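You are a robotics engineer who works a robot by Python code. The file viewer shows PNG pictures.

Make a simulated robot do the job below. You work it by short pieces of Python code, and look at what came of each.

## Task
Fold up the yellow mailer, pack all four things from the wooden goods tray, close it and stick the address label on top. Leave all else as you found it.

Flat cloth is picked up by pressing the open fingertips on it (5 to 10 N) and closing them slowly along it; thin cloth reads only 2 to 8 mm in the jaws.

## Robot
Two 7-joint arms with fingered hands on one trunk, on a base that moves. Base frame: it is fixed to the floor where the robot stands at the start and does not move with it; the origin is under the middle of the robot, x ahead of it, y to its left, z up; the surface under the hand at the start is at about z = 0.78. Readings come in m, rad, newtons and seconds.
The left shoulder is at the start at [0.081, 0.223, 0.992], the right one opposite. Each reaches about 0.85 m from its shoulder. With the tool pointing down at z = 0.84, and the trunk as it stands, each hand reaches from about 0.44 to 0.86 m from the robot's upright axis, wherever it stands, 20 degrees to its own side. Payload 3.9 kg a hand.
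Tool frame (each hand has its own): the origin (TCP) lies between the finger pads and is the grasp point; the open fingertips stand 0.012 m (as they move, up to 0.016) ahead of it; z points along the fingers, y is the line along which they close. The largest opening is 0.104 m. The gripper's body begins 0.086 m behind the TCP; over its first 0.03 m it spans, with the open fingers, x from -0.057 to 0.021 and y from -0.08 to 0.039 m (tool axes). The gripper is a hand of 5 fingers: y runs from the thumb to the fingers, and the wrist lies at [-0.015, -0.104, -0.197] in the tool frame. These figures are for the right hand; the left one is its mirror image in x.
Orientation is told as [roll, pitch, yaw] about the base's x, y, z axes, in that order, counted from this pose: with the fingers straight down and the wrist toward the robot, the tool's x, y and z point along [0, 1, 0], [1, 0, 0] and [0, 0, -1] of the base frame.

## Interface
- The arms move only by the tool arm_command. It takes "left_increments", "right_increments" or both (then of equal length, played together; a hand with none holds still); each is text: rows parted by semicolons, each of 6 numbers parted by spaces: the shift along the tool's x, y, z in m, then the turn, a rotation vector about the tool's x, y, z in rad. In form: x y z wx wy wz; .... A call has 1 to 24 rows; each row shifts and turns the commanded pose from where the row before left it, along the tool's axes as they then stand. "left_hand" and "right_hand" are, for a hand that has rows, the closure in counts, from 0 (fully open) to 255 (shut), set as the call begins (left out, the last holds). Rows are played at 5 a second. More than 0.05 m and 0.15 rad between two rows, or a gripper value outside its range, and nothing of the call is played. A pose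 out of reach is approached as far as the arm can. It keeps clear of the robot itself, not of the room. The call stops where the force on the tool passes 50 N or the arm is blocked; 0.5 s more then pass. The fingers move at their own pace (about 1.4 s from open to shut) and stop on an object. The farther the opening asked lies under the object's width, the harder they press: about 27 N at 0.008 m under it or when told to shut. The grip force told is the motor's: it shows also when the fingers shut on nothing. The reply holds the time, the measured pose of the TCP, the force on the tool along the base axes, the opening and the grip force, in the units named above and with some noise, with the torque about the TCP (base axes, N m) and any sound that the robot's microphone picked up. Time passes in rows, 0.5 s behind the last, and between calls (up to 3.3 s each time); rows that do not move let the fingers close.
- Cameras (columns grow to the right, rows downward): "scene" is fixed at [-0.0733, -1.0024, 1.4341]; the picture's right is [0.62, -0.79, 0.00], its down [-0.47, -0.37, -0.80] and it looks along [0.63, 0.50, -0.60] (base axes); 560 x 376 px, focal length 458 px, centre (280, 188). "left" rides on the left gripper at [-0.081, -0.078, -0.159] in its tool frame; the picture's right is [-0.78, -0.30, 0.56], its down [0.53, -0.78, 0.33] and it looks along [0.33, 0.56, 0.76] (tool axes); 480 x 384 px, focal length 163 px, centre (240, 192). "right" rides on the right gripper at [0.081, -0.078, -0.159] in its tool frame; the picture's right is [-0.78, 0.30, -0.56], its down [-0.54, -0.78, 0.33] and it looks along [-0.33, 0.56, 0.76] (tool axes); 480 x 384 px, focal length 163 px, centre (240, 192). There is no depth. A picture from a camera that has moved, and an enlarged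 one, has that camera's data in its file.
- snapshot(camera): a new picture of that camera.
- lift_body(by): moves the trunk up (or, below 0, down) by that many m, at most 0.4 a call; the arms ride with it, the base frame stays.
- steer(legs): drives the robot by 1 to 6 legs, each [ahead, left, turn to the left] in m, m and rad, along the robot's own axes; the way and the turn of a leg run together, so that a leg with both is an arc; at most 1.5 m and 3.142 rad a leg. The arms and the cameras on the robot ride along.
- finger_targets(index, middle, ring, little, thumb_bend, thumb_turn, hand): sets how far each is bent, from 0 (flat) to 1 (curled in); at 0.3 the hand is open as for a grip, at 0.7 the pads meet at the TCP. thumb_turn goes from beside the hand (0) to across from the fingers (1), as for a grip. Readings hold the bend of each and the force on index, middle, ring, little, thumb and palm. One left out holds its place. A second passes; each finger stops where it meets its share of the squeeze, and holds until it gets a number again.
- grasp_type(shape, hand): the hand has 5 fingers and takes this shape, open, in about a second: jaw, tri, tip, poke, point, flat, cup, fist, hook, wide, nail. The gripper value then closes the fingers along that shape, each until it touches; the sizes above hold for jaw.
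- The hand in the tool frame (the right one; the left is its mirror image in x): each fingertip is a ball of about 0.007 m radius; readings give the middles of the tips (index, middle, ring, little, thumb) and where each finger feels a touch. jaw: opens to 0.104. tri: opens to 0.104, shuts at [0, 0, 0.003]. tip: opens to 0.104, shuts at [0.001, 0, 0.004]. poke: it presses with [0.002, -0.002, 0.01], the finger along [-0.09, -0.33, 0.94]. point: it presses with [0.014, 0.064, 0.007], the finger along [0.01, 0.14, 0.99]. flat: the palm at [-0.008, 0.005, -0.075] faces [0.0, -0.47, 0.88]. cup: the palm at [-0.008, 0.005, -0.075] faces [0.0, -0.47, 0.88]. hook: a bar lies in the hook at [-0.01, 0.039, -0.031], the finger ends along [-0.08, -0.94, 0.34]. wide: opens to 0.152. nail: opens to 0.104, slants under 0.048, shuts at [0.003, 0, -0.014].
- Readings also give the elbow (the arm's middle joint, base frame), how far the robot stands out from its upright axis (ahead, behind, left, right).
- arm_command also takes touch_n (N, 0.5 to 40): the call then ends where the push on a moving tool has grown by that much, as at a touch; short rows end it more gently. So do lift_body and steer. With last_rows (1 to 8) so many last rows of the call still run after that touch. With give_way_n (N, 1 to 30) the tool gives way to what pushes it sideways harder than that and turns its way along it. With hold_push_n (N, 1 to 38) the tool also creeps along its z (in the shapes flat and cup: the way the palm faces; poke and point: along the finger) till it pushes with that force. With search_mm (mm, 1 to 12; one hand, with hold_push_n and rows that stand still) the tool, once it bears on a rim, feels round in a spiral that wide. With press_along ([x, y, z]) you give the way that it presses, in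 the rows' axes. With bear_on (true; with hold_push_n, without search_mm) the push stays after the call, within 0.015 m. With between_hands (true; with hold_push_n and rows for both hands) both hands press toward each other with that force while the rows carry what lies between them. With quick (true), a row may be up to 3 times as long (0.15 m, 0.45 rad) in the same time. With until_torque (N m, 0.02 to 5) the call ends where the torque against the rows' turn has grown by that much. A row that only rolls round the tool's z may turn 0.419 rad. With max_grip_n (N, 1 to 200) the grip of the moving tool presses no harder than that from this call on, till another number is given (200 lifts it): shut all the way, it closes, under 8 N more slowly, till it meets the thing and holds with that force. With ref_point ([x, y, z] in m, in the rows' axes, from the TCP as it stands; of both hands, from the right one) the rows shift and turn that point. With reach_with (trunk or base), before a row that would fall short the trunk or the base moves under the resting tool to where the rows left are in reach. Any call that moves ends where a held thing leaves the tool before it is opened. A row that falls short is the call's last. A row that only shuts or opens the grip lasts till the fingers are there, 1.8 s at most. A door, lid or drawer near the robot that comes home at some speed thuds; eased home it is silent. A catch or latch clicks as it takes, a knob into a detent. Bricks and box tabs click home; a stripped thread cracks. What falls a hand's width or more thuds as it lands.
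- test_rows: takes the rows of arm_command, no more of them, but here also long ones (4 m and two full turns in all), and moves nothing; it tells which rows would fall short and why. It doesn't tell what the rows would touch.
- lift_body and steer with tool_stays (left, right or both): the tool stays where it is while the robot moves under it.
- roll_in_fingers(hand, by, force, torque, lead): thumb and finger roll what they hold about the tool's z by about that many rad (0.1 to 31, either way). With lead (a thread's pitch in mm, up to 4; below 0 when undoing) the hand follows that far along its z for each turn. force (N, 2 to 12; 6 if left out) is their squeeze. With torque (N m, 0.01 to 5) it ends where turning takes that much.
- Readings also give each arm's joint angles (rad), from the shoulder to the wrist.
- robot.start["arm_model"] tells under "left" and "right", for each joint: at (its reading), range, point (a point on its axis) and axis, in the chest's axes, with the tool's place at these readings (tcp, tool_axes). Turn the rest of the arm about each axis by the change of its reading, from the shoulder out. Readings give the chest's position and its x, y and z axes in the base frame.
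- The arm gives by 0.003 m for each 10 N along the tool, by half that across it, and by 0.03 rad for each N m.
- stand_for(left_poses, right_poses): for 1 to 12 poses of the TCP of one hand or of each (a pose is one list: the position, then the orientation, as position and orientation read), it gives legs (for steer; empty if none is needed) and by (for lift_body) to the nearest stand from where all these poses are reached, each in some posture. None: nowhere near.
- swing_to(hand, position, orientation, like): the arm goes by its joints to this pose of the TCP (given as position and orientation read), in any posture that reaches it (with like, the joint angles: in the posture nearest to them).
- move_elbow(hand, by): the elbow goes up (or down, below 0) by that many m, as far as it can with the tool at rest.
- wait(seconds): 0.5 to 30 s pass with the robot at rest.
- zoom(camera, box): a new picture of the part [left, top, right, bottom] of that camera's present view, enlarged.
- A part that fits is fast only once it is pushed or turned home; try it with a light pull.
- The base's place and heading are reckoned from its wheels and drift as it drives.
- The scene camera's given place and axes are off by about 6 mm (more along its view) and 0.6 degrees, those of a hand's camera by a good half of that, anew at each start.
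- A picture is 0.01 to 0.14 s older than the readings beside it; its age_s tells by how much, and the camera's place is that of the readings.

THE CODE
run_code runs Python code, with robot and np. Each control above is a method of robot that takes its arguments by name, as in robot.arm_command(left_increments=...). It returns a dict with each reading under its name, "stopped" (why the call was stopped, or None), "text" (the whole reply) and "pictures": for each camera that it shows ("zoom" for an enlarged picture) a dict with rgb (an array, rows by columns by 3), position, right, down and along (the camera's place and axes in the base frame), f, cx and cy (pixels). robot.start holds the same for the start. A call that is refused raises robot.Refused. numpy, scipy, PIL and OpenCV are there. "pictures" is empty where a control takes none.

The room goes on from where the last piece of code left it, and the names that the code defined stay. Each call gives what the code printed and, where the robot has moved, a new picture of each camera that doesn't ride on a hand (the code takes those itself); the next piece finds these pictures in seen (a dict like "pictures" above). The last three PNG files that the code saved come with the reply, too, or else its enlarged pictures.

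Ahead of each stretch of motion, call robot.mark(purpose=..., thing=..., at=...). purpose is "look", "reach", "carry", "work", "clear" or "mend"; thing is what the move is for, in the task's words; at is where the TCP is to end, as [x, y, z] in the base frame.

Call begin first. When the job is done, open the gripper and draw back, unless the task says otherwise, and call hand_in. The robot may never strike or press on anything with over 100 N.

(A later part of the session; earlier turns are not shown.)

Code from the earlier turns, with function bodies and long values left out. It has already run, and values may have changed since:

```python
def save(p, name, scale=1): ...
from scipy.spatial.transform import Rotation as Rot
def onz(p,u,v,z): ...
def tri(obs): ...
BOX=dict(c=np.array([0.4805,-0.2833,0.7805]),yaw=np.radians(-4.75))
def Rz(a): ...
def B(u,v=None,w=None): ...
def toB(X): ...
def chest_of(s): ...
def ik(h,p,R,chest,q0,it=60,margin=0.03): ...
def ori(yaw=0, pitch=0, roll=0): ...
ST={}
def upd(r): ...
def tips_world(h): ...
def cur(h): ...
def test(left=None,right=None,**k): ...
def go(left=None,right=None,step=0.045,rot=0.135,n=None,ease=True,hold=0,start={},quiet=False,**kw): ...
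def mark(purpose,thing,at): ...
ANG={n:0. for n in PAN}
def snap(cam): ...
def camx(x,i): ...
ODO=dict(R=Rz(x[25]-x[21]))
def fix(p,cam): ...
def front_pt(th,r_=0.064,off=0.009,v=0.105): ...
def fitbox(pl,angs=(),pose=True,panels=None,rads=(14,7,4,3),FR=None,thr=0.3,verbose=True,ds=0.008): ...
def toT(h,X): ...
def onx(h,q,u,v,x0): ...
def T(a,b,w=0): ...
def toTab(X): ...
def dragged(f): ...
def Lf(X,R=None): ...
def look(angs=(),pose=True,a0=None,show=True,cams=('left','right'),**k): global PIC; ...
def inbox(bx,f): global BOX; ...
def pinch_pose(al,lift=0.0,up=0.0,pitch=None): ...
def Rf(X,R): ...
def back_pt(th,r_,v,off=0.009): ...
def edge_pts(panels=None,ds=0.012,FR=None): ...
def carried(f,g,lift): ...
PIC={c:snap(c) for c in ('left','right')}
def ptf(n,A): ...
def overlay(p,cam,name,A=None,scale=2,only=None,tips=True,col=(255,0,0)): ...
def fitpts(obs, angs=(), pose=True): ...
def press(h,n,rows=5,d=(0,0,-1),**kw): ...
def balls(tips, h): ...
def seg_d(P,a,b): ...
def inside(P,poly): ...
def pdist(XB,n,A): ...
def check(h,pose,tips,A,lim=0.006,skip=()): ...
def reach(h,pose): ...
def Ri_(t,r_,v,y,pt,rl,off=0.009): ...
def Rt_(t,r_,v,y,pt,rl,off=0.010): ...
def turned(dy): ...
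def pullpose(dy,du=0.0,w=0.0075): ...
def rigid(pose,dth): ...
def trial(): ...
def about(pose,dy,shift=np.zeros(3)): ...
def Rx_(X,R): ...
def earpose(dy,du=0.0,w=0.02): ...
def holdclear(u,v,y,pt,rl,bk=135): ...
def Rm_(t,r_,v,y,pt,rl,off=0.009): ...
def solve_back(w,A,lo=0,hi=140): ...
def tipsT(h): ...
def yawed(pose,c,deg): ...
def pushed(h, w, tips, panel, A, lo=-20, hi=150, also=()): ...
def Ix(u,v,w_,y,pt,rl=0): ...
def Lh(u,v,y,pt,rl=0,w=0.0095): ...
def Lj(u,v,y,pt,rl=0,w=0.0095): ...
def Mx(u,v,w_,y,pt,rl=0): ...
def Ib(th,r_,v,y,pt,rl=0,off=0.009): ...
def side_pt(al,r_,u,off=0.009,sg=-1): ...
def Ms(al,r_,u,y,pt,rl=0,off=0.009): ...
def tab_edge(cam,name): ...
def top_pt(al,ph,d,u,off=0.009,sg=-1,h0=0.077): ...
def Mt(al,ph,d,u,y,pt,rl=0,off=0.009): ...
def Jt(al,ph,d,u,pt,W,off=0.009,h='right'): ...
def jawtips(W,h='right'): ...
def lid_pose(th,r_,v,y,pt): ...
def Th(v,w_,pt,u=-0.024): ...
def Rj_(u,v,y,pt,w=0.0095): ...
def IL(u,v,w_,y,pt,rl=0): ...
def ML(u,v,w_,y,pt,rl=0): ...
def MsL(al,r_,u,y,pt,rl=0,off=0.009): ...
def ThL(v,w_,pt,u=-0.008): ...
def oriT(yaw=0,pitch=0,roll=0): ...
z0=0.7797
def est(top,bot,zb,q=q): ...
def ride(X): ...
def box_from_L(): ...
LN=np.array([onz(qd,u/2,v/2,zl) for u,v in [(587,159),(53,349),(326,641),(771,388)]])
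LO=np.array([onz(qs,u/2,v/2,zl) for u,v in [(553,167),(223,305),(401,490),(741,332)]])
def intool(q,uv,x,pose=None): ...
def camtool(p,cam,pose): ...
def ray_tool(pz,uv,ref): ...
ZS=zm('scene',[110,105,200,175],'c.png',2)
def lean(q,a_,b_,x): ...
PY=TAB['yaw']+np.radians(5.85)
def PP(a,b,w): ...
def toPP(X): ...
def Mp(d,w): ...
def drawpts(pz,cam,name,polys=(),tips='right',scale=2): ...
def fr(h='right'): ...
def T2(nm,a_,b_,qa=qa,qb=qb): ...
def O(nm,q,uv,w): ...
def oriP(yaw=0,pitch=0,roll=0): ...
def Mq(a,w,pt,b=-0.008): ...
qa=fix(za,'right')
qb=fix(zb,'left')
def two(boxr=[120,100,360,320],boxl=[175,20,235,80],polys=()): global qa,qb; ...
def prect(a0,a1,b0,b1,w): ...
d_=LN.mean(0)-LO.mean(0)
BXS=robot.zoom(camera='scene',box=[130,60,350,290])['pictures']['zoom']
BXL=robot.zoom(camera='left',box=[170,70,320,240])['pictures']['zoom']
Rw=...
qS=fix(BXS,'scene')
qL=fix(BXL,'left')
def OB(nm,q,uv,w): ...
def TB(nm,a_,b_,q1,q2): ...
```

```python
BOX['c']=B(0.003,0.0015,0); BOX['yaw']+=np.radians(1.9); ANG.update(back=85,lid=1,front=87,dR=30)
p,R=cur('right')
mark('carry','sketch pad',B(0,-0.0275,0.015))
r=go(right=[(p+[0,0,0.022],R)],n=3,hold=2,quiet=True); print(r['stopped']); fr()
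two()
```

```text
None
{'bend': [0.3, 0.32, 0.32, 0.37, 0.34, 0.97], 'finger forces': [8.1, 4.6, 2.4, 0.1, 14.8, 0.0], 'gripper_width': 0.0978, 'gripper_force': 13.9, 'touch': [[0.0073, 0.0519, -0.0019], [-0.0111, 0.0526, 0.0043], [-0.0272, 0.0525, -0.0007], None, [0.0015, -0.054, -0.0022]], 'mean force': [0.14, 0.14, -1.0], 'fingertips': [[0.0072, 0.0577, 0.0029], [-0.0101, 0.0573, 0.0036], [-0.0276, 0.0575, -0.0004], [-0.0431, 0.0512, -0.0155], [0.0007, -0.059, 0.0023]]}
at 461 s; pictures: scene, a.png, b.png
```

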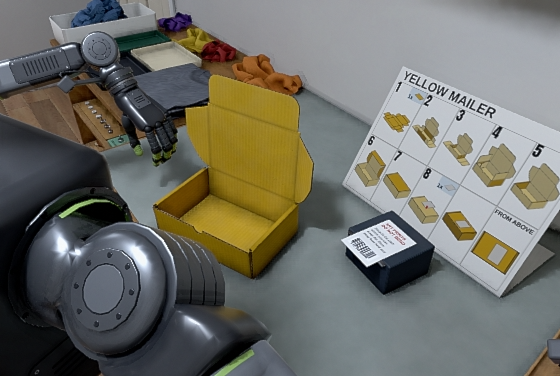

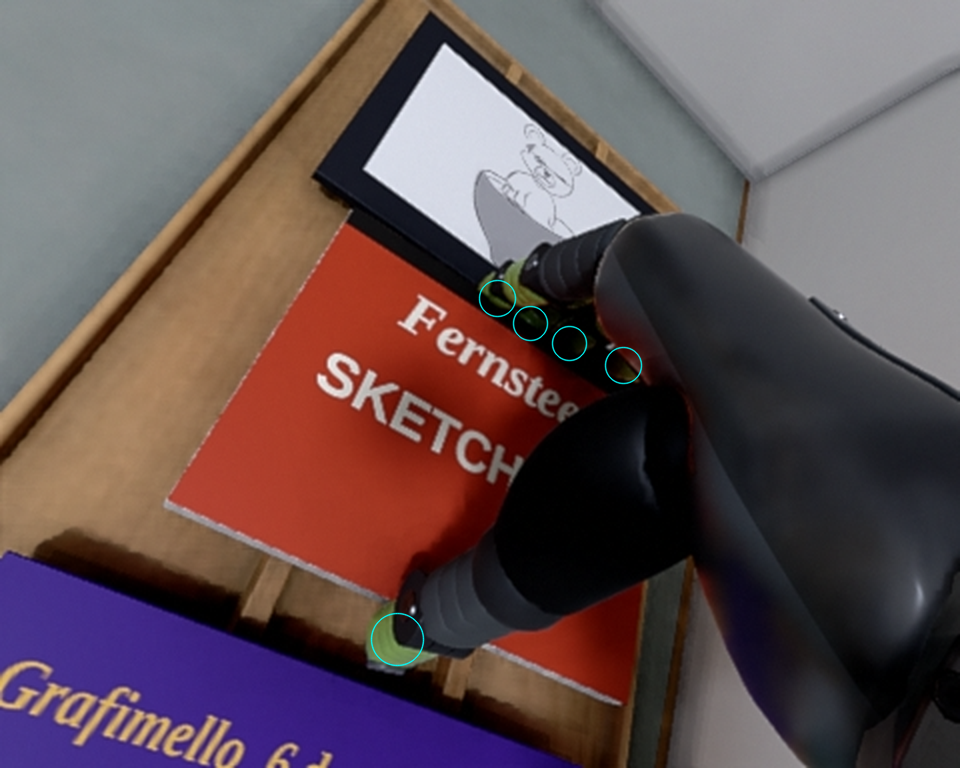

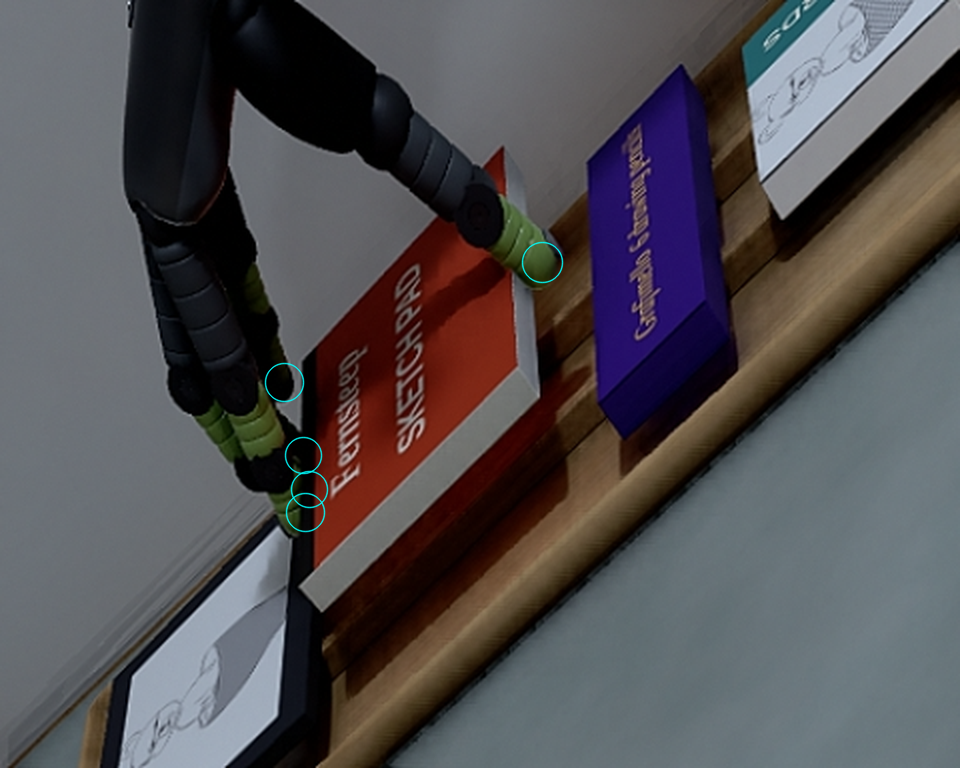

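```python
r=upd(robot.wait(seconds=0.5)); fr()
if ST['right_touch'][4] and ST['right_touch'][4][2]<-0.0012:
    Rw=[(PP(-0.165,0.012,0.075),oriP(1,0)),(T(0.24,-0.70,0.11),oriT(10,0)),(B(-0.045,-0.22,0.12),ori(0,0)),(B(-0.02,-0.07,0.115),ori(0,0)),(B(-0.002,-0.026,0.095),ori(0,0))]
    r=go(right=Rw,step=0.035); fr(); print('elbow',np.round(toTab(np.array(ST['right_elbow'])),3))
    look((),pose=False)
```

```text
{'bend': [0.3, 0.32, 0.32, 0.37, 0.34, 0.97], 'finger forces': [8.1, 4.6, 2.4, 0.1, 14.9, 0.0], 'gripper_width': 0.0978, 'gripper_force': 13.6, 'touch': [[0.0064, 0.0519, -0.0016], [-0.0108, 0.052, 0.0038], [-0.0277, 0.0522, -0.0004], None, [0.0008, -0.0532, -0.0024]], 'mean force': [-0.3, 0.14, -1.5], 'fingertips': [[0.0072, 0.0577, 0.0029], [-0.0101, 0.0573, 0.0036], [-0.0276, 0.0575, -0.0004], [-0.0431, 0.0512, -0.0155], [0.0007, -0.059, 0.0023]]}
STOPPED: stopped in row 22 (right hand): the held thing left the tool; the commanded pose is now the measured one
  > right joints allow a turn about the tool's z of: [1.571, -1.047]
  > stopped in row 22 (right hand): the held thing left the tool; the commanded pose is now the measured one
L tcpB [ -5.9 200.2 124. ] ypr [-91.9   0.3  -0.1] F_B [ 0.1 -0.8  0.1] w 0.0432 ff [0.0, 0.0, 0.1, 0.1, 0.1, 0.0] q [ 1.13  0.94 -1.04  1.68  1.85 -1.37 -1.03]
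R tcpB [  0.7 -24.4  95.6] ypr [ 0.1 -0.1 -0.1] F_B [ 1.   0.  -0.1] w 0.0812 ff [0.0, 0.0, 0.1, 0.0, 0.1, 0.0] q [ 1.7   0.33 -1.92  2.01  0.85 -1.41  1.9 ]
{'bend': [0.38, 0.41, 0.39, 0.39, 0.38, 0.98], 'finger forces': [0.0, 0.0, 0.1, 0.0, 0.1, 0.0], 'gripper_width': 0.0812, 'gripper_force': 0.1, 'touch': [[0.0064, 0.0519, -0.0016], [-0.0108, 0.052, 0.0038], [-0.0277, 0.0522, -0.0004], None, [0.0008, -0.0532, -0.0024]], 'mean force': [-0.3, 0.14, -1.5], 'fingertips': [[0.0056, 0.0481, 0.0041], [-0.0109, 0.0438, 0.0039], [-0.0272, 0.048, 0.0006], [-0.0428, 0.0482, -0.0147], [0.0006, -0.0481, 0.0032]]}
elbow [ 0.194 -0.515  0.392]
at 468 s; pictures: scene, l.png, r.png
```

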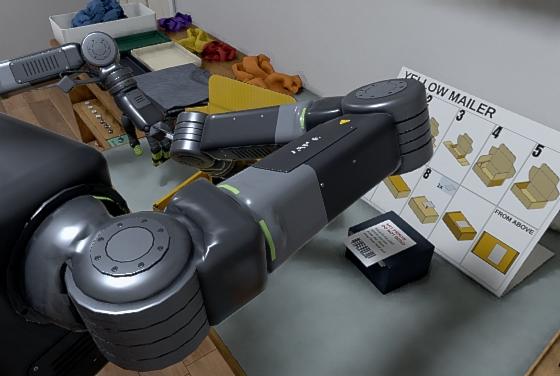

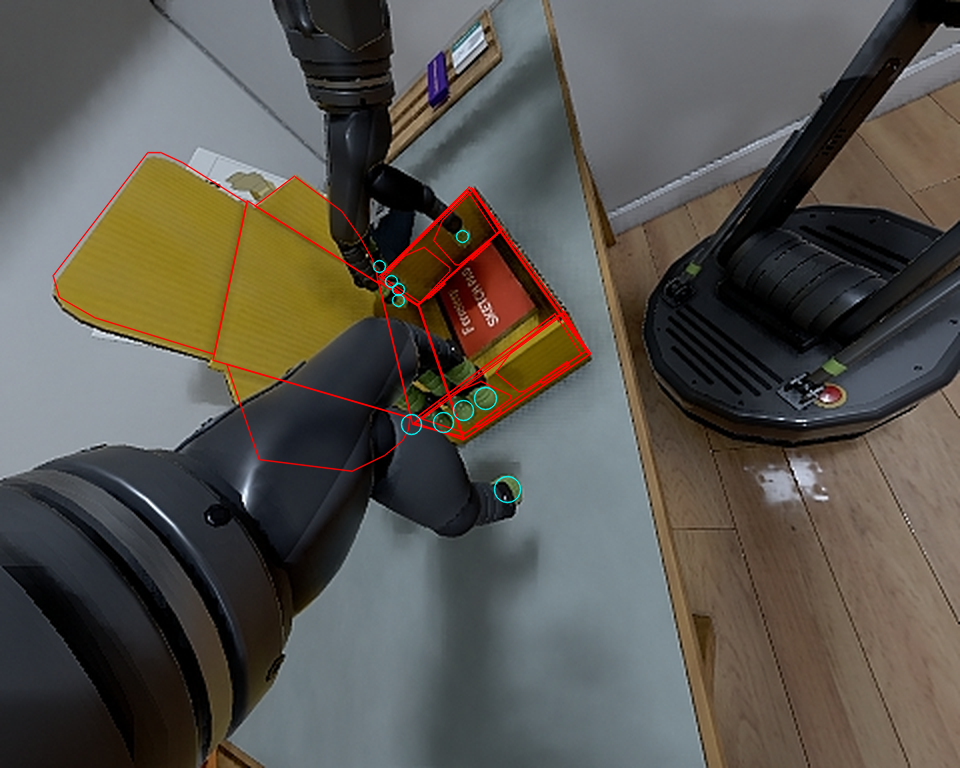

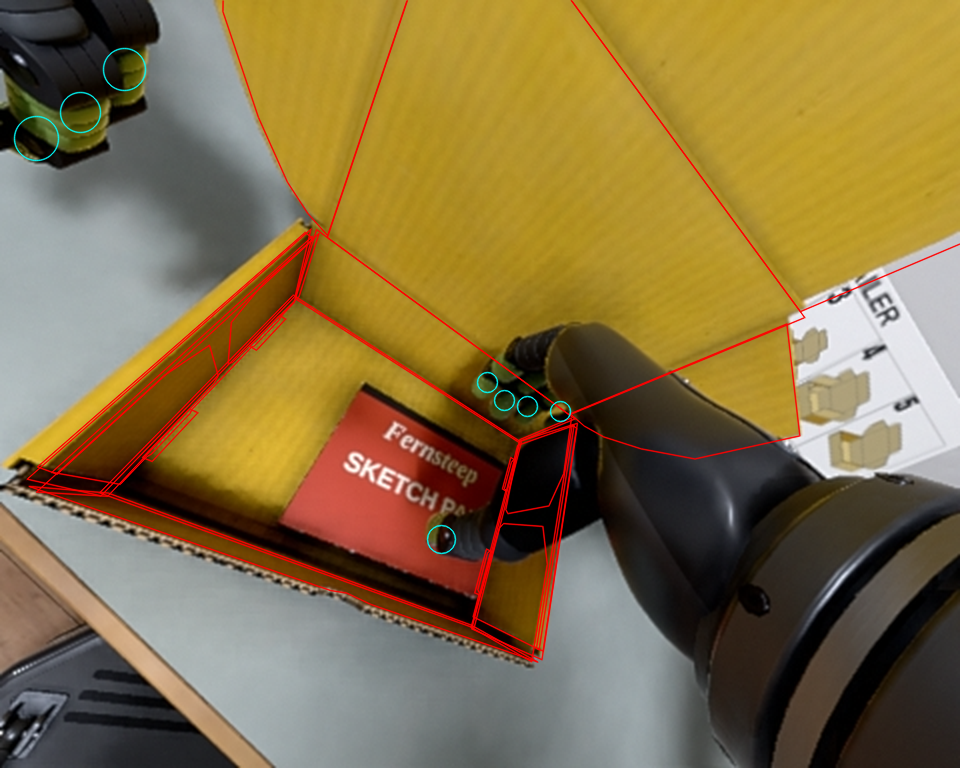

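```python
print(r.get('heard'))
zr=robot.zoom(camera='right',box=[0,90,300,340])['pictures']['zoom']; save(zr,'a.png',2); qR=fix(zr,'right')
qP=fix(PIC['right'],'right')
for nm,uv in [('pad FL',(363,382)),('pad NL',(279,522)),('pad NR',(478,597))]: OB(nm,qP,uv,0.0122)
for nm,uv in [('floor BL',(296,297)),('floor FL',(108,492))]: OB(nm,qP,uv,0.0022)
qz=fix(ZS,'scene'); qz['position']=qz['position']
Lp_=(B(-0.006,0.2003,0.125),cur('left')[1]); Lp_=cur('left')
for nm,uv,x in [('idx MCP',(487,265),-0.012),('idx PIP',(541,495),-0.019),('idx DIP',(552,596),-0.015),('idx tip',(570,632),-0.0066),('th DIP',(308,430),-0.009),('th tip',(395,515),0)]:
    print(nm,np.round(intool(qz,uv,x,Lp_),4))
print(ST['left_fingertips'])
N_,C_,R_=balls(np.array(ST['left_fingertips']),'left'); print([(n,np.round(c*1000).tolist(),r_) for n,c,r_ in zip(N_,C_,R_) if n.startswith('idx') or n.startswith('th')])
```

```text
None
pad FL [41.7 42.3 12.2]
pad NL [-62.7  39.8  12.2]
pad NR [ -60.2 -109.    12.2]
floor BL [ 78.9 117.2   2.2]
floor FL [-77.5 117.1   2.2]
idx MCP [-0.012   0.0387 -0.0809]
idx PIP [-0.019   0.051  -0.0399]
idx DIP [-0.015   0.0434 -0.0127]
idx tip [-0.0066  0.0358  0.0029]
th DIP [-0.009  -0.0297 -0.0205]
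th tip [ 0.     -0.0203  0.0003]
[[-0.0066, 0.0278, 0.0038], [0.0111, 0.0294, 0.0037], [0.0271, 0.0282, 0.001], [0.0423, 0.0318, -0.0125], [-0.0002, -0.0298, 0.0025]]
[('idx0.0', [-12.0, 27.0, -76.0], np.float64(0.012)), ('idx0.2', [-11.0, 32.0, -62.0], np.float64(0.01)), ('idx0.3', [-10.0, 38.0, -49.0], np.float64(0.01)), ('idx0.5', [-9.0, 43.0, -36.0], np.float64(0.0105)), ('idx0.7', [-8.0, 41.0, -24.0], np.float64(0.008)), ('idx0.8', [-8.0, 36.0, -12.0], np.float64(0.0088)), ('idx0.9', [-7.0, 32.0, -4.0], np.float64(0.007)), ('idx1.0', [-7.0, 28.0, 4.0], np.float64(0.0075)), ('th0.0', [-3.0, -25.0, -93.0], np.float64(0.016)), ('th0.2', [-2.0, -33.0, -74.0], np.float64(0.017)), ('th0.4', [-2.0, -38.0, -53.0], np.float64(0.012)), ('th0.6', [-1.0, -39.0, -36.0], np.float64(0.0095)), ('th0.8', [-1.0, -37.0, -21.0], np.float64(0.0105)), ('th0.9', [-1.0, -33.0, -9.0], np.float64(0.008)), ('th1.0', [-0.0, -30.0, 3.0], np.float64(0.0085))]
at 470 s; pictures: a.png
```

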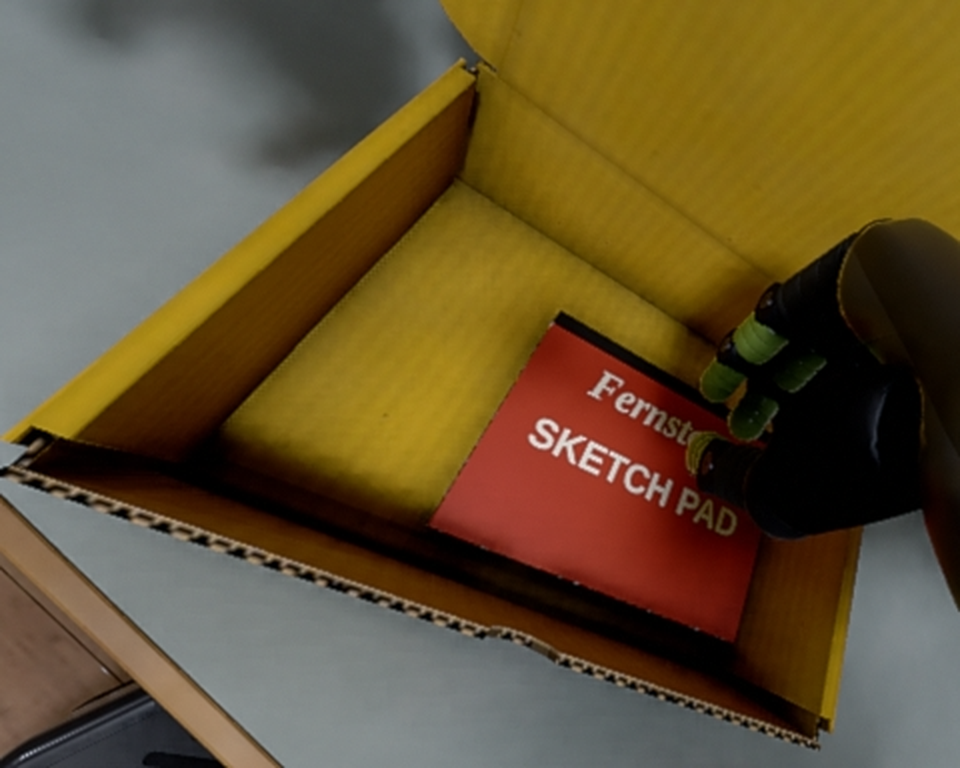

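```python
JW=lambda W: jawtips(W,'right')
def hookP(a,b,w,p,W,roll=0):
    R_=oriP(90,-p,0); R_=Rot.from_rotvec(-np.radians(roll)*(Rz(PY)@[0,1,0])).as_matrix()@R_
    t=JW(W); return (PP(a,b,w)-R_@((t[0]+t[1])/2),R_)
ch=chest_of(ST)
q0=np.array([0.6,1.0,-0.6,1.0,1.3,-1.2,-1.0])
for a_,p_,ro in [(-0.02,25,0),(-0.03,25,6),(-0.03,30,10),(-0.08,25,0),(-0.144,25,0)]:
    for b_,w_,pp_ in [(0.1,0.012,p_),(0.03,0.11,40)]:
        w=hookP(a_,b_,w_,pp_,0.05,ro); q,e=ik('right',w[0],w[1],ch,q0); print(a_,pp_,ro,'reach',round(reach('right',w),3),'err',round(e,4),np.round(q,2))
w=hookP(-0.02,0.1,0.012,25,0.05); print(np.round(toPP(w[0]+JW(0.05)@w[1].T)*1000,1))
Rw=[(B(-0.02,-0.08,0.13),ori(10,0)),(B(-0.05,-0.25,0.14),ori(30,-5)),(T(0.28,-0.72,0.13),oriT(80,-15)),hookP(-0.02,0.1,0.06,25,0.05),w]
r=test(right=Rw)
```

```text
-0.02 25 0 reach 0.649 err 0.0151 [ 1.35  0.75 -0.7   0.06  1.07 -1.45 -2.03]
-0.02 40 0 reach 0.641 err 0.0076 [ 1.51  0.82 -0.85  0.13  0.88 -1.54 -1.96]
-0.03 25 6 reach 0.618 err 0.0002 [ 1.05  0.95 -0.65  0.54  1.27 -1.45 -1.81]
-0.03 40 6 reach 0.609 err 0.0 [ 1.22  1.04 -0.72  0.66  1.02 -1.59 -1.74]
-0.03 30 10 reach 0.594 err 0.0001 [ 0.9   1.04 -0.63  0.82  1.26 -1.37 -1.64]
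-0.03 40 10 reach 0.594 err 0.0001 [ 1.11  1.11 -0.66  0.82  1.08 -1.55 -1.67]
-0.08 25 0 reach 0.596 err 0.0001 [ 0.88  1.07 -0.62  0.8   1.36 -1.54 -1.67]
-0.08 40 0 reach 0.587 err 0.0001 [ 1.08  1.15 -0.69  0.88  1.11 -1.72 -1.64]
-0.144 25 0 reach 0.542 err 0.0001 [ 0.49  1.31 -0.51  1.21  1.58 -1.41 -1.5 ]
-0.144 40 0 reach 0.531 err 0.0 [ 0.69  1.42 -0.55  1.27  1.38 -1.63 -1.46]
[[-28.5 100.1  12.2]
 [-11.5  99.9  11.8]
 [  5.  102.5  15. ]
 [ 20.  108.6  29.1]
 [-22.5  41.6  40.6]]
19 rows: right hand would fall short: row 18, 19 (row 18: the arm is stretched; short by 0.025 m and 0.0 rad; the last pose is in reach with the trunk moved by -0.05 m; with reach_with the robot looks for a place from which the rows are in reach)
right fingertips at the last pose, as now bent (base frame): [[0.551, -1.112, 0.8], [0.566, -1.122, 0.803], [0.584, -1.117, 0.804], [0.599, -1.116, 0.816], [0.553, -1.134, 0.811]]
at 470 s; pictures: scene
```

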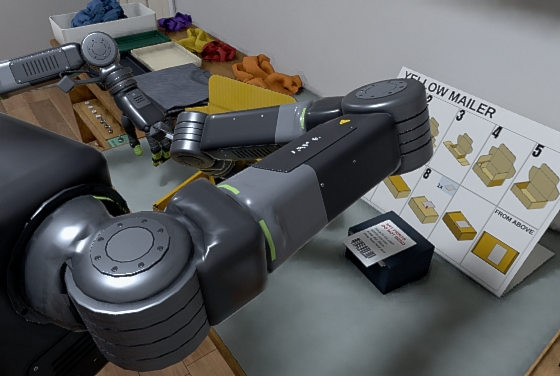

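```python
WO=np.array([[0.0066,0.0822,-0.0143],[-0.0112,0.0826,-0.0129],[-0.0278,0.083,-0.015],[-0.0457,0.0779,-0.0385],[-0.0007,-0.0836,-0.0145]])
def Wq(a,w,pt=0,b=-0.002): R_=oriP(0,pt); return (PP(a,b,w)-R_@WO[1],R_)
R1_=[(B(-0.02,-0.08,0.12),ori(-2,0)),(B(-0.045,-0.24,0.125),ori(-6,0))]
R2_=[(T(0.27,-0.68,0.11),oriT(10,0)),Wq(0.05,0.075,-1,0.01),Wq(0.0645,0.04,-1)]
r=test(right=R1_+R2_+[Wq(0.0645,0.019,-1),Wq(-0.03,0.019,-1)])
mark('reach','framed print',Wq(0.0645,0.019)[0])
r=go(right=R1_,ease=False,quiet=True,right_hand=200,max_grip_n=200); print(r['stopped'])
r=go(right=R2_,right_hand=0); print(np.round(toPP(tips_world('right'))*1000,1)); print('elbow',np.round(toTab(np.array(ST['right_elbow'])),3))
two(boxl=[150,35,225,105],polys=[prect(-79,51,-89,91,21.5)])
```

```text
21 rows: every row is in reach
right fingertips at the last pose, as now bent (base frame): [[0.467, -1.163, 0.782], [0.456, -1.178, 0.782], [0.46, -1.195, 0.786], [0.456, -1.21, 0.798], [0.442, -1.164, 0.784]]
None
  > right joints allow a turn about the tool's z of: [0.0, -0.349]
L tcpB [ -5.2 198.2 124.8] ypr [-91.9   0.2  -0.1] F_B [0.1 0.2 0.4] w 0.0432 ff [0.0, 0.1, 0.0, 0.0, 0.0, 0.1] q [ 1.12  0.93 -1.04  1.67  1.85 -1.37 -1.04]
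R tcpB [  62.9 -713.8   27.1] ypr [-15.8  -0.9  -0.2] F_B [ 0.4 -1.   0.9] w 0.1518 ff [0.1, 0.1, 0.0, 0.1, 0.1, 0.0] q [ 1.5   1.3  -2.05  0.86  2.2  -0.5  -0.36]
[[  65.4   15.8   39.3]
 [  66.    -1.5   39.1]
 [  66.   -18.1   43. ]
 [  61.5  -35.5   64. ]
 [-100.9    9.2   44.5]]
elbow [ 0.097 -0.807  0.355]
at 476 s; pictures: scene, a.png, b.png
```

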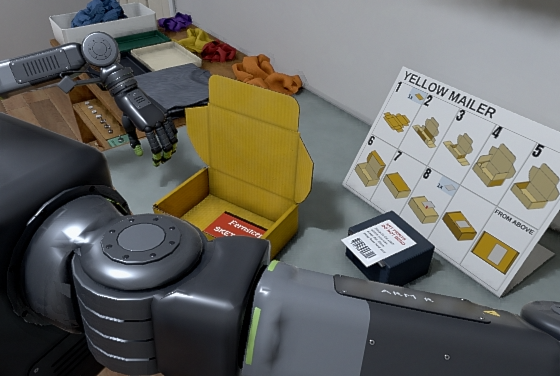

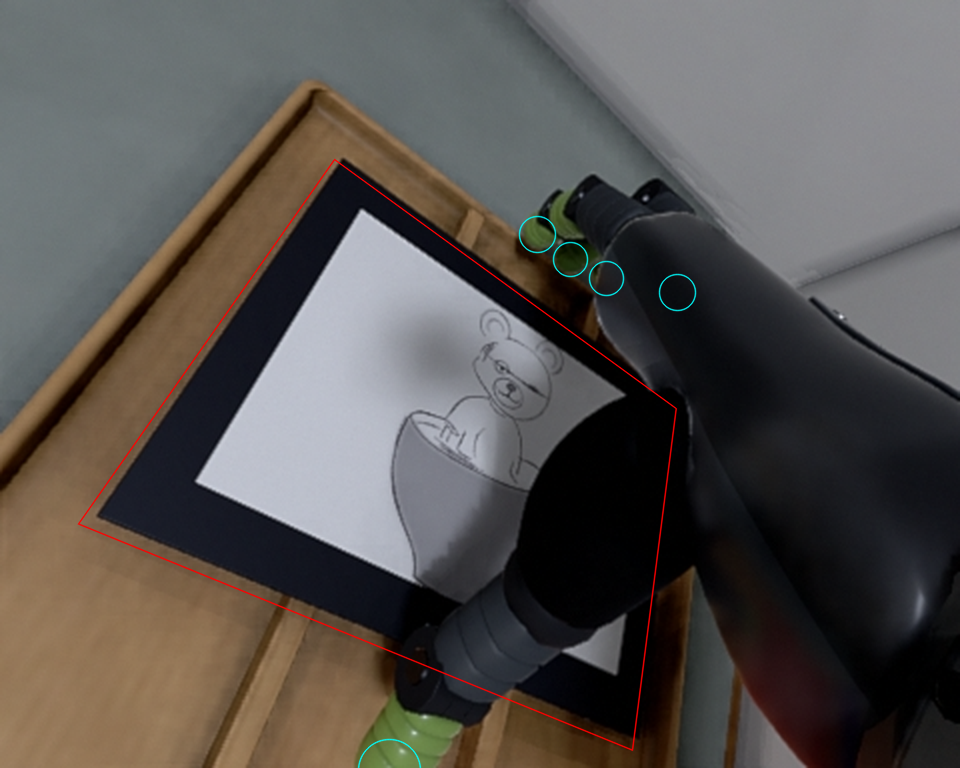

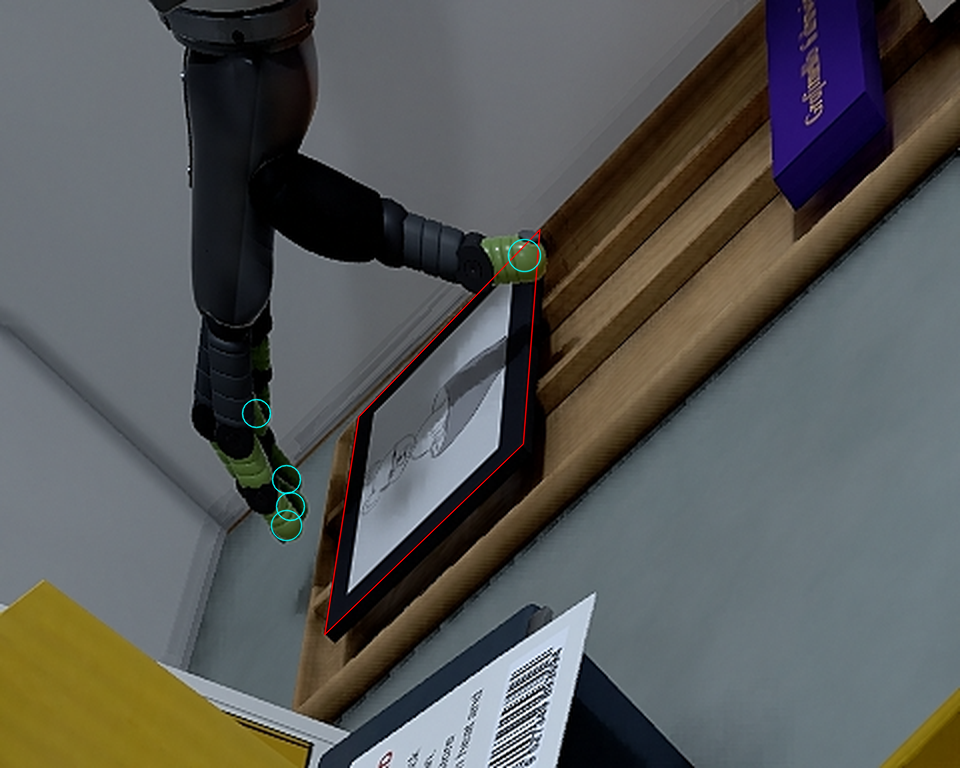

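```python
mark('work','framed print',Wq(-0.03,0.019)[0])
r=go(right=[Wq(0.0645,0.024,-1),Wq(0.058,0.0185,-1),Wq(0.02,0.0185,-1),Wq(-0.028,0.0185,-1),Wq(-0.030,0.026,-1),Wq(-0.032,0.045,-1)],step=0.02,quiet=True); print(r['stopped'],np.round(toPP(tips_world('right'))*1000,1),ST['right_joint angles'])
pv=snap('right'); save(pv,'r.png',2)
pre=hookP(-0.105,0.101,0.05,25,0.05)
mark('reach','framed print',pre[0])
Rw=[(PP(-0.11,0.03,0.06),oriP(45,-12)),pre]
r=test(right=Rw)
if 'every row' in r['text']:
    r=go(right=Rw,right_hand=171); print(np.round(toPP(tips_world('right'))*1000,1)); print('elbow',np.round(toTab(np.array(ST['right_elbow'])),3))
    two(boxr=[120,100,400,340],boxl=[165,30,235,100])
```

```text
None [[ -33.3   15.8   45.4]
 [ -32.8   -1.5   45. ]
 [ -32.7  -18.1   48.8]
 [ -37.2  -35.7   69.7]
 [-199.6    9.1   50.6]] [1.571, 1.667, -1.981, 1.372, 1.67, -0.485, 0.016]
14 rows: every row is in reach
right fingertips at the last pose, as now bent (base frame): [[0.482, -1.026, 0.825], [0.499, -1.028, 0.824], [0.516, -1.03, 0.827], [0.534, -1.029, 0.848], [0.46, -1.175, 0.896]]
  > right joints allow a turn about the tool's z of: [4.189, -1.571]
L tcpB [ -5.3 198.  125.8] ypr [-91.9   0.2  -0.1] F_B [ 0.5 -0.2  0.8] w 0.0432 ff [0.0, 0.0, 0.1, 0.0, 0.0, 0.1] q [ 1.13  0.93 -1.04  1.67  1.85 -1.37 -1.03]
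R tcpB [  -4.8 -627.2   66. ] ypr [ 73.7 -25.    0.1] F_B [ 0.6 -0.1  0.7] w 0.0496 ff [0.0, 0.1, 0.0, 0.1, 0.0, 0.1] q [ 1.77  1.29 -2.1   1.06  2.02 -1.25 -1.58]
[[-112.3  101.6   49.1]
 [ -95.1  100.8   49.5]
 [ -77.9  104.1   52.1]
 [ -62.8  110.7   62.4]
 [-105.8   43.3   76.7]]
elbow [ 0.104 -0.804  0.381]
at 482 s; pictures: scene, r.png, a.png, b.png
```

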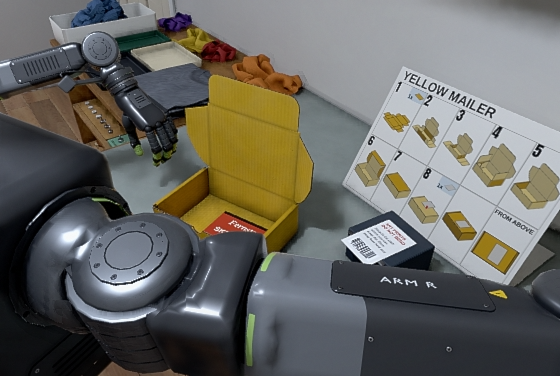

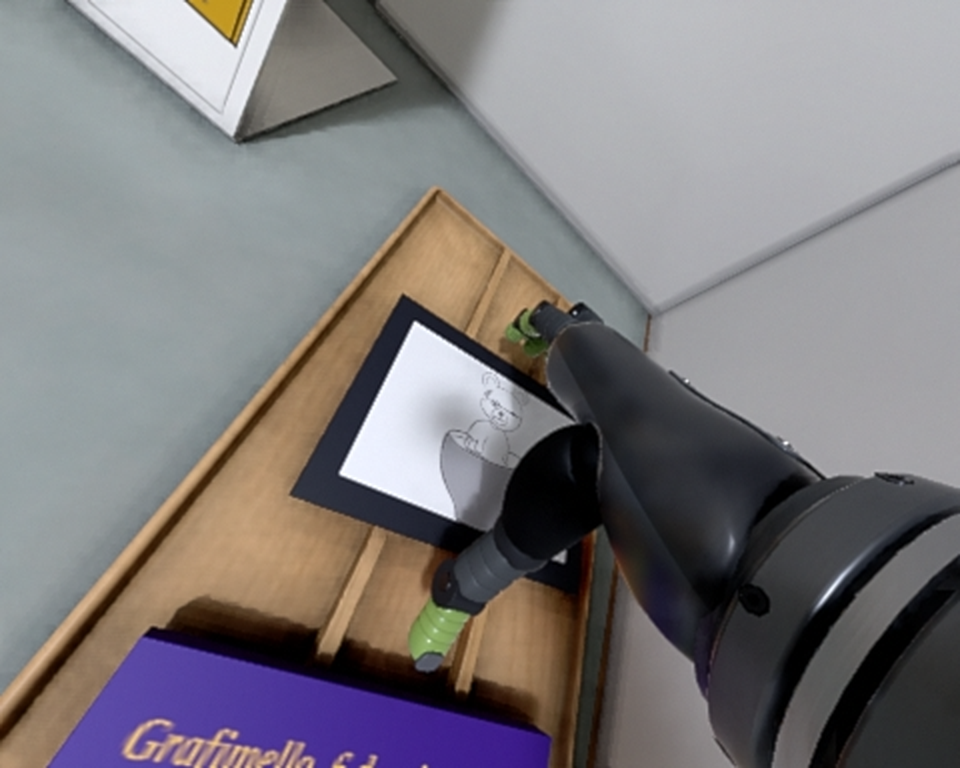

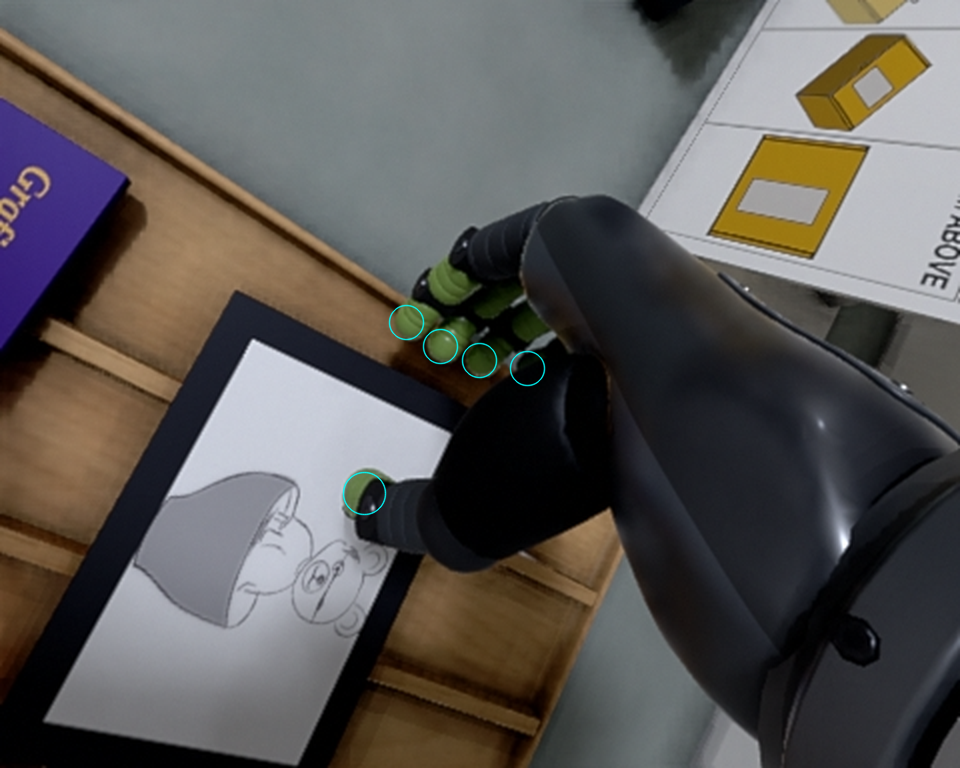

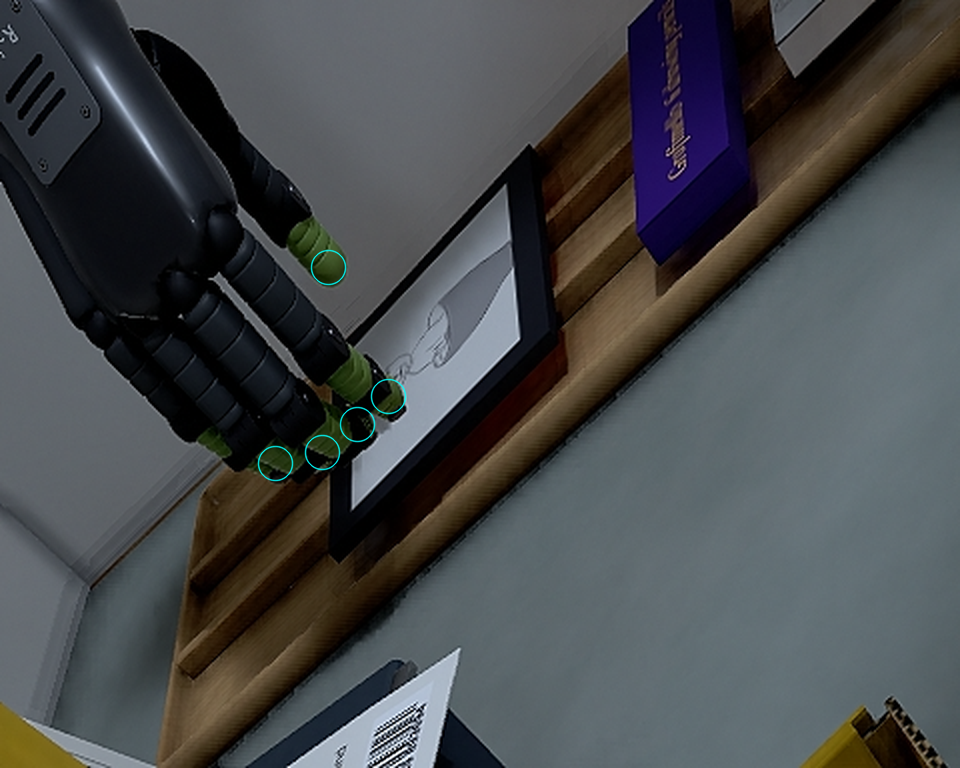

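```python
Xa=T2('print NL',(235,290),(544,335),qa,qb); O('print NL',qa,(235,290),.0215); O('print L edge',qa,(466,406),.0215); O('print N edge',qa,(20,690),.0215); O('print F edge',qa,(335,760),.0215); O('rim in',qa,(300,252),.0147); O('rim R in',fix(pv,'right'),(578,640),.0147)
TP=np.array(ST['right_fingertips']); TPh=(TP[0]+TP[1])/2
def Hk(b,w,p=25,a=-0.100): R_=oriP(90,-p,0); return (PP(a,b/1000,w/1000)-R_@TPh,R_)
mark('work','framed print',Hk(87,11)[0])
r=go(right=[Hk(100.5,27),Hk(96,20.5)],n=3,ease=False,quiet=True); print(r['stopped'],np.round(toPP(tips_world('right'))*1000,1))
r=go(right=[Hk(89,15),Hk(86,9)],n=3,ease=False,touch_n=3); print(np.round(toPP(tips_world('right'))*1000,1))
two(boxr=[120,100,400,340],boxl=[165,30,235,100])
```

```text
print NL [-170.    79.5   21.1] 0.0011
print NL [-171.1   79.2   21.5]
print L edge [-55.1  87.4  21.5]
print N edge [-157.5  -76.3   21.5]
print F edge [-29.1 -71.5  21.5]
rim in [-157.1  106.7   14.7]
rim R in [-180.6 -113.1   14.7]
None [[-108.2   96.    22.1]
 [ -91.    95.3   22.5]
 [ -73.8   98.8   25.2]
 [ -58.8  105.5   35.4]
 [-101.1   37.6   49.6]]
STOPPED: stopped in row 3 (right hand): the force on the tool changed by as much as was asked; the commanded pose now lies on the row's line, as far along as the tool got
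  > right_touch: [-, [-0.0113, 0.0513, -0.0059], -, -, -]
  > right joints allow a turn about the tool's z of: [4.363, -0.873]
  > stopped in row 3 (right hand): the force on the tool changed by as much as was asked; the commanded pose now lies on the row's line, as far along as the tool got
L tcpB [ -5.5 197.9 125.8] ypr [-91.9   0.1  -0.1] F_B [ 0.2  1.2 -0.8] w 0.0432 ff [0.0, 0.0, 0.0, 0.1, 0.0, 0.1] q [ 1.13  0.93 -1.04  1.67  1.85 -1.37 -1.03]
R tcpB [  -3.6 -642.4   31.2] ypr [ 74.1 -24.6   0.1] F_B [ 0.1 -2.3  1.2] w 0.0502 ff [0.1, 1.7, 0.0, 0.0, 0.0, 0.1] q [ 1.62  1.24 -2.07  0.93  2.12 -1.2  -1.7 ]
[[-107.2   87.4   14.5]
 [ -89.7   86.6   14.5]
 [ -72.8   90.2   17.6]
 [ -57.8   96.7   27.9]
 [-100.3   28.9   41.7]]
at 485 s; pictures: scene, a.png, b.png
```

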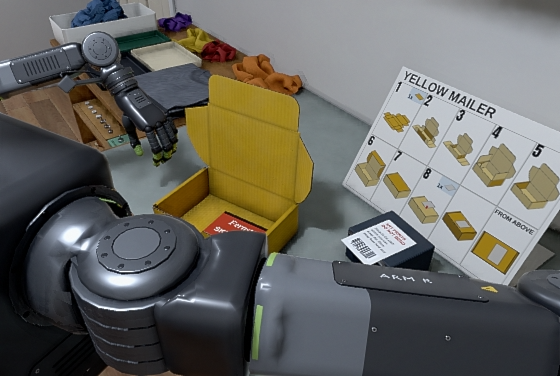

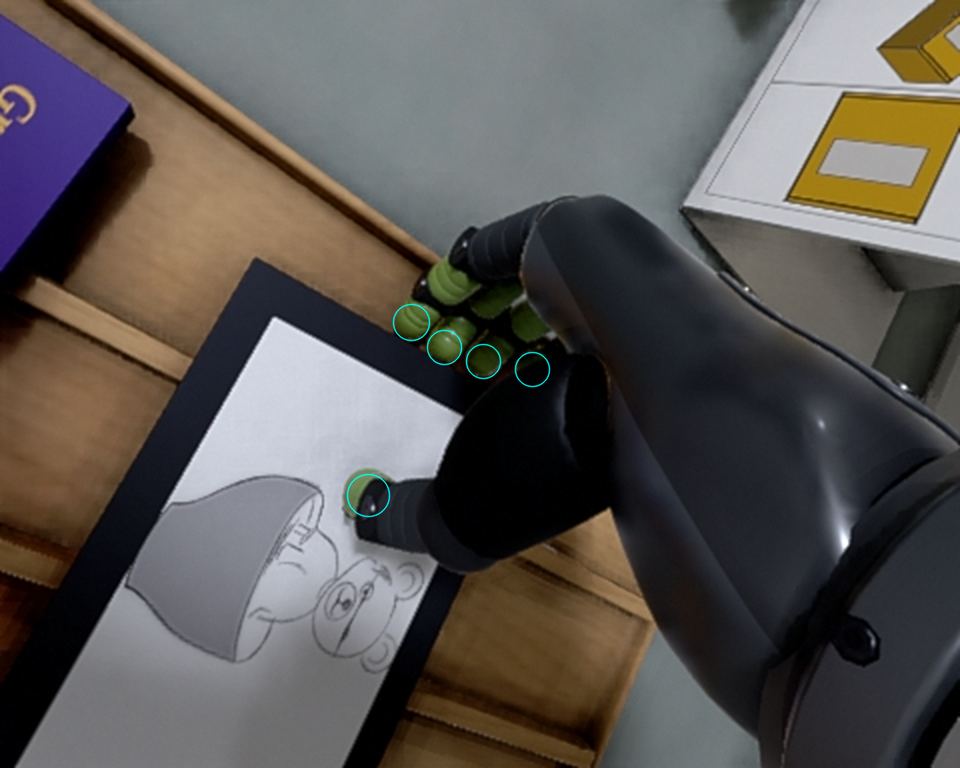

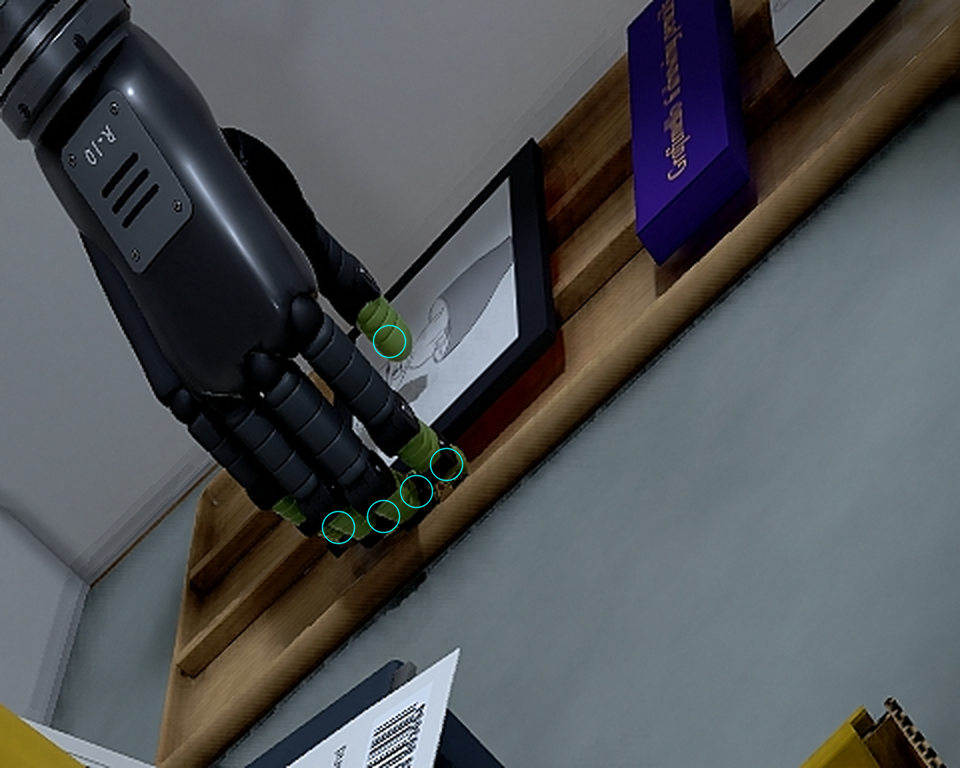

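```python
r=go(right=[Hk(83,13),Hk(81.5,8.5)],n=3,ease=False,touch_n=3,quiet=True); print(r['stopped'],np.round(toPP(tips_world('right'))*1000,1),r.get('right_touch'))
two(boxr=[170,140,310,260],boxl=[175,50,225,100])
```

```text
stopped in row 3 (right hand): the force on the tool changed by as much as was asked; the commanded pose now lies on the row's line, as far along as the tool got [[-109.    85.9   12.9]
 [ -91.3   87.    12.4]
 [ -74.6   88.7   16.2]
 [ -59.6   95.3   26.6]
 [-102.2   27.4   40.2]] [[0.0105, 0.0327, 0.0129], [-0.0107, 0.0542, -0.006], None, None, None]
at 486 s; pictures: scene, a.png, b.png
```

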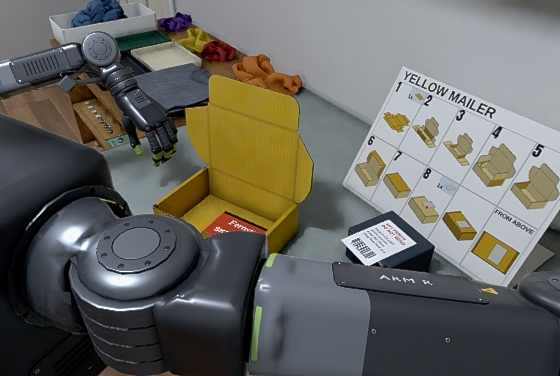

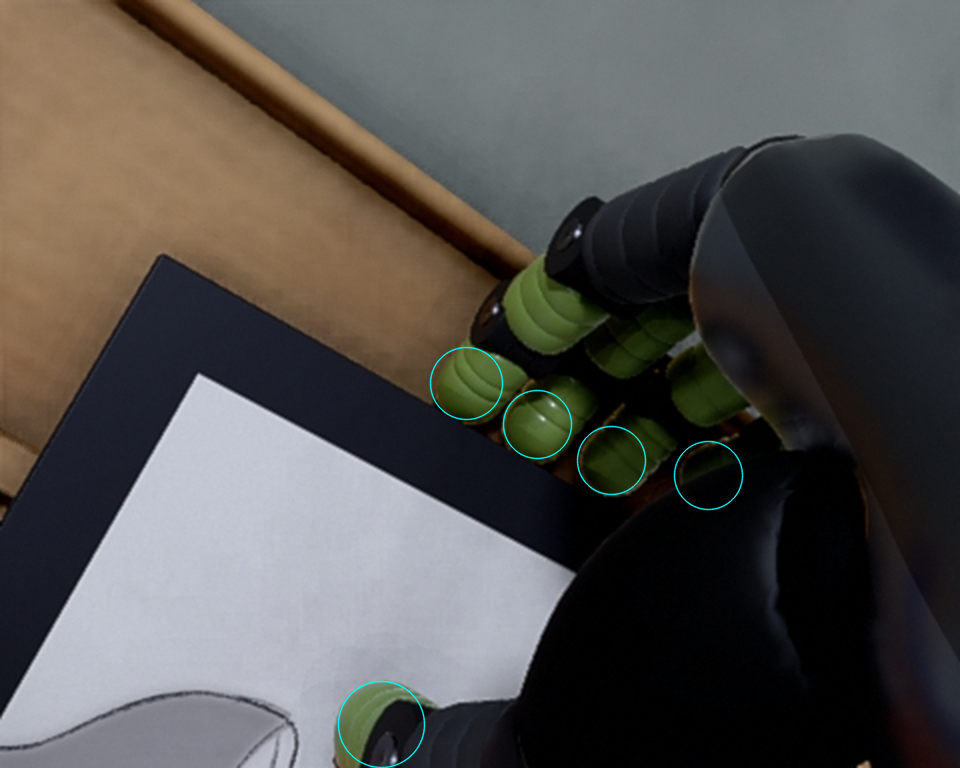

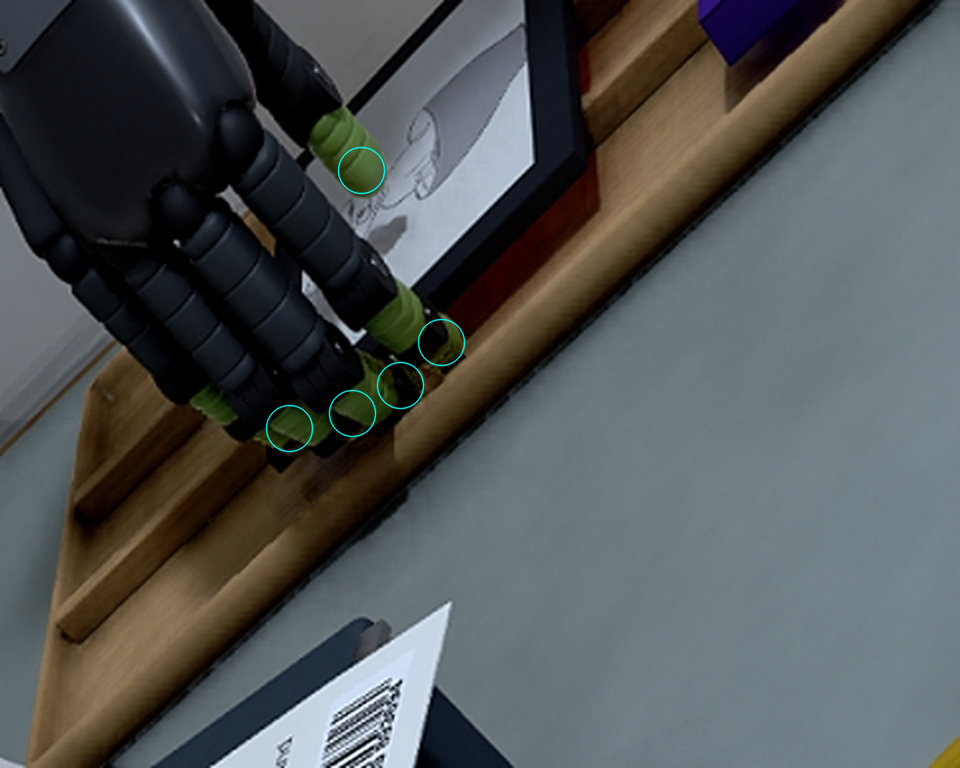

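```python
O('edge',qa,(163,255),.0215); O('edge',qa,(575,487),.0215); O('N edge',qa,(0,520),.0215)
p,R=cur('right')
r=go(right=[Hk(83.5,13.2),Hk(81.5,18),Hk(78.5,24),Hk(74,29)],n=5,ease=False,start={'right':(p-[0,0,0.0012],R)},quiet=True); print(r['stopped'],np.round(toPP(tips_world('right'))*1000,1),r.get('right_touch'),ST['right_finger forces'])
two(boxr=[120,100,400,384],boxl=[165,30,235,100])
```

```text
edge [-170.    74.5   21.5]
edge [-81.9  79.3  21.5]
N edge [-168.2   25.8   21.5]
None [[-107.3   75.5   29.5]
 [ -90.3   75.    29.5]
 [ -73.6   76.7   33.2]
 [ -58.6   83.4   43.4]
 [-101.1   15.6   57.7]] None [0.0, 0.1, 0.0, 0.1, 0.1, 0.0]
at 487 s; pictures: scene, a.png, b.png
```

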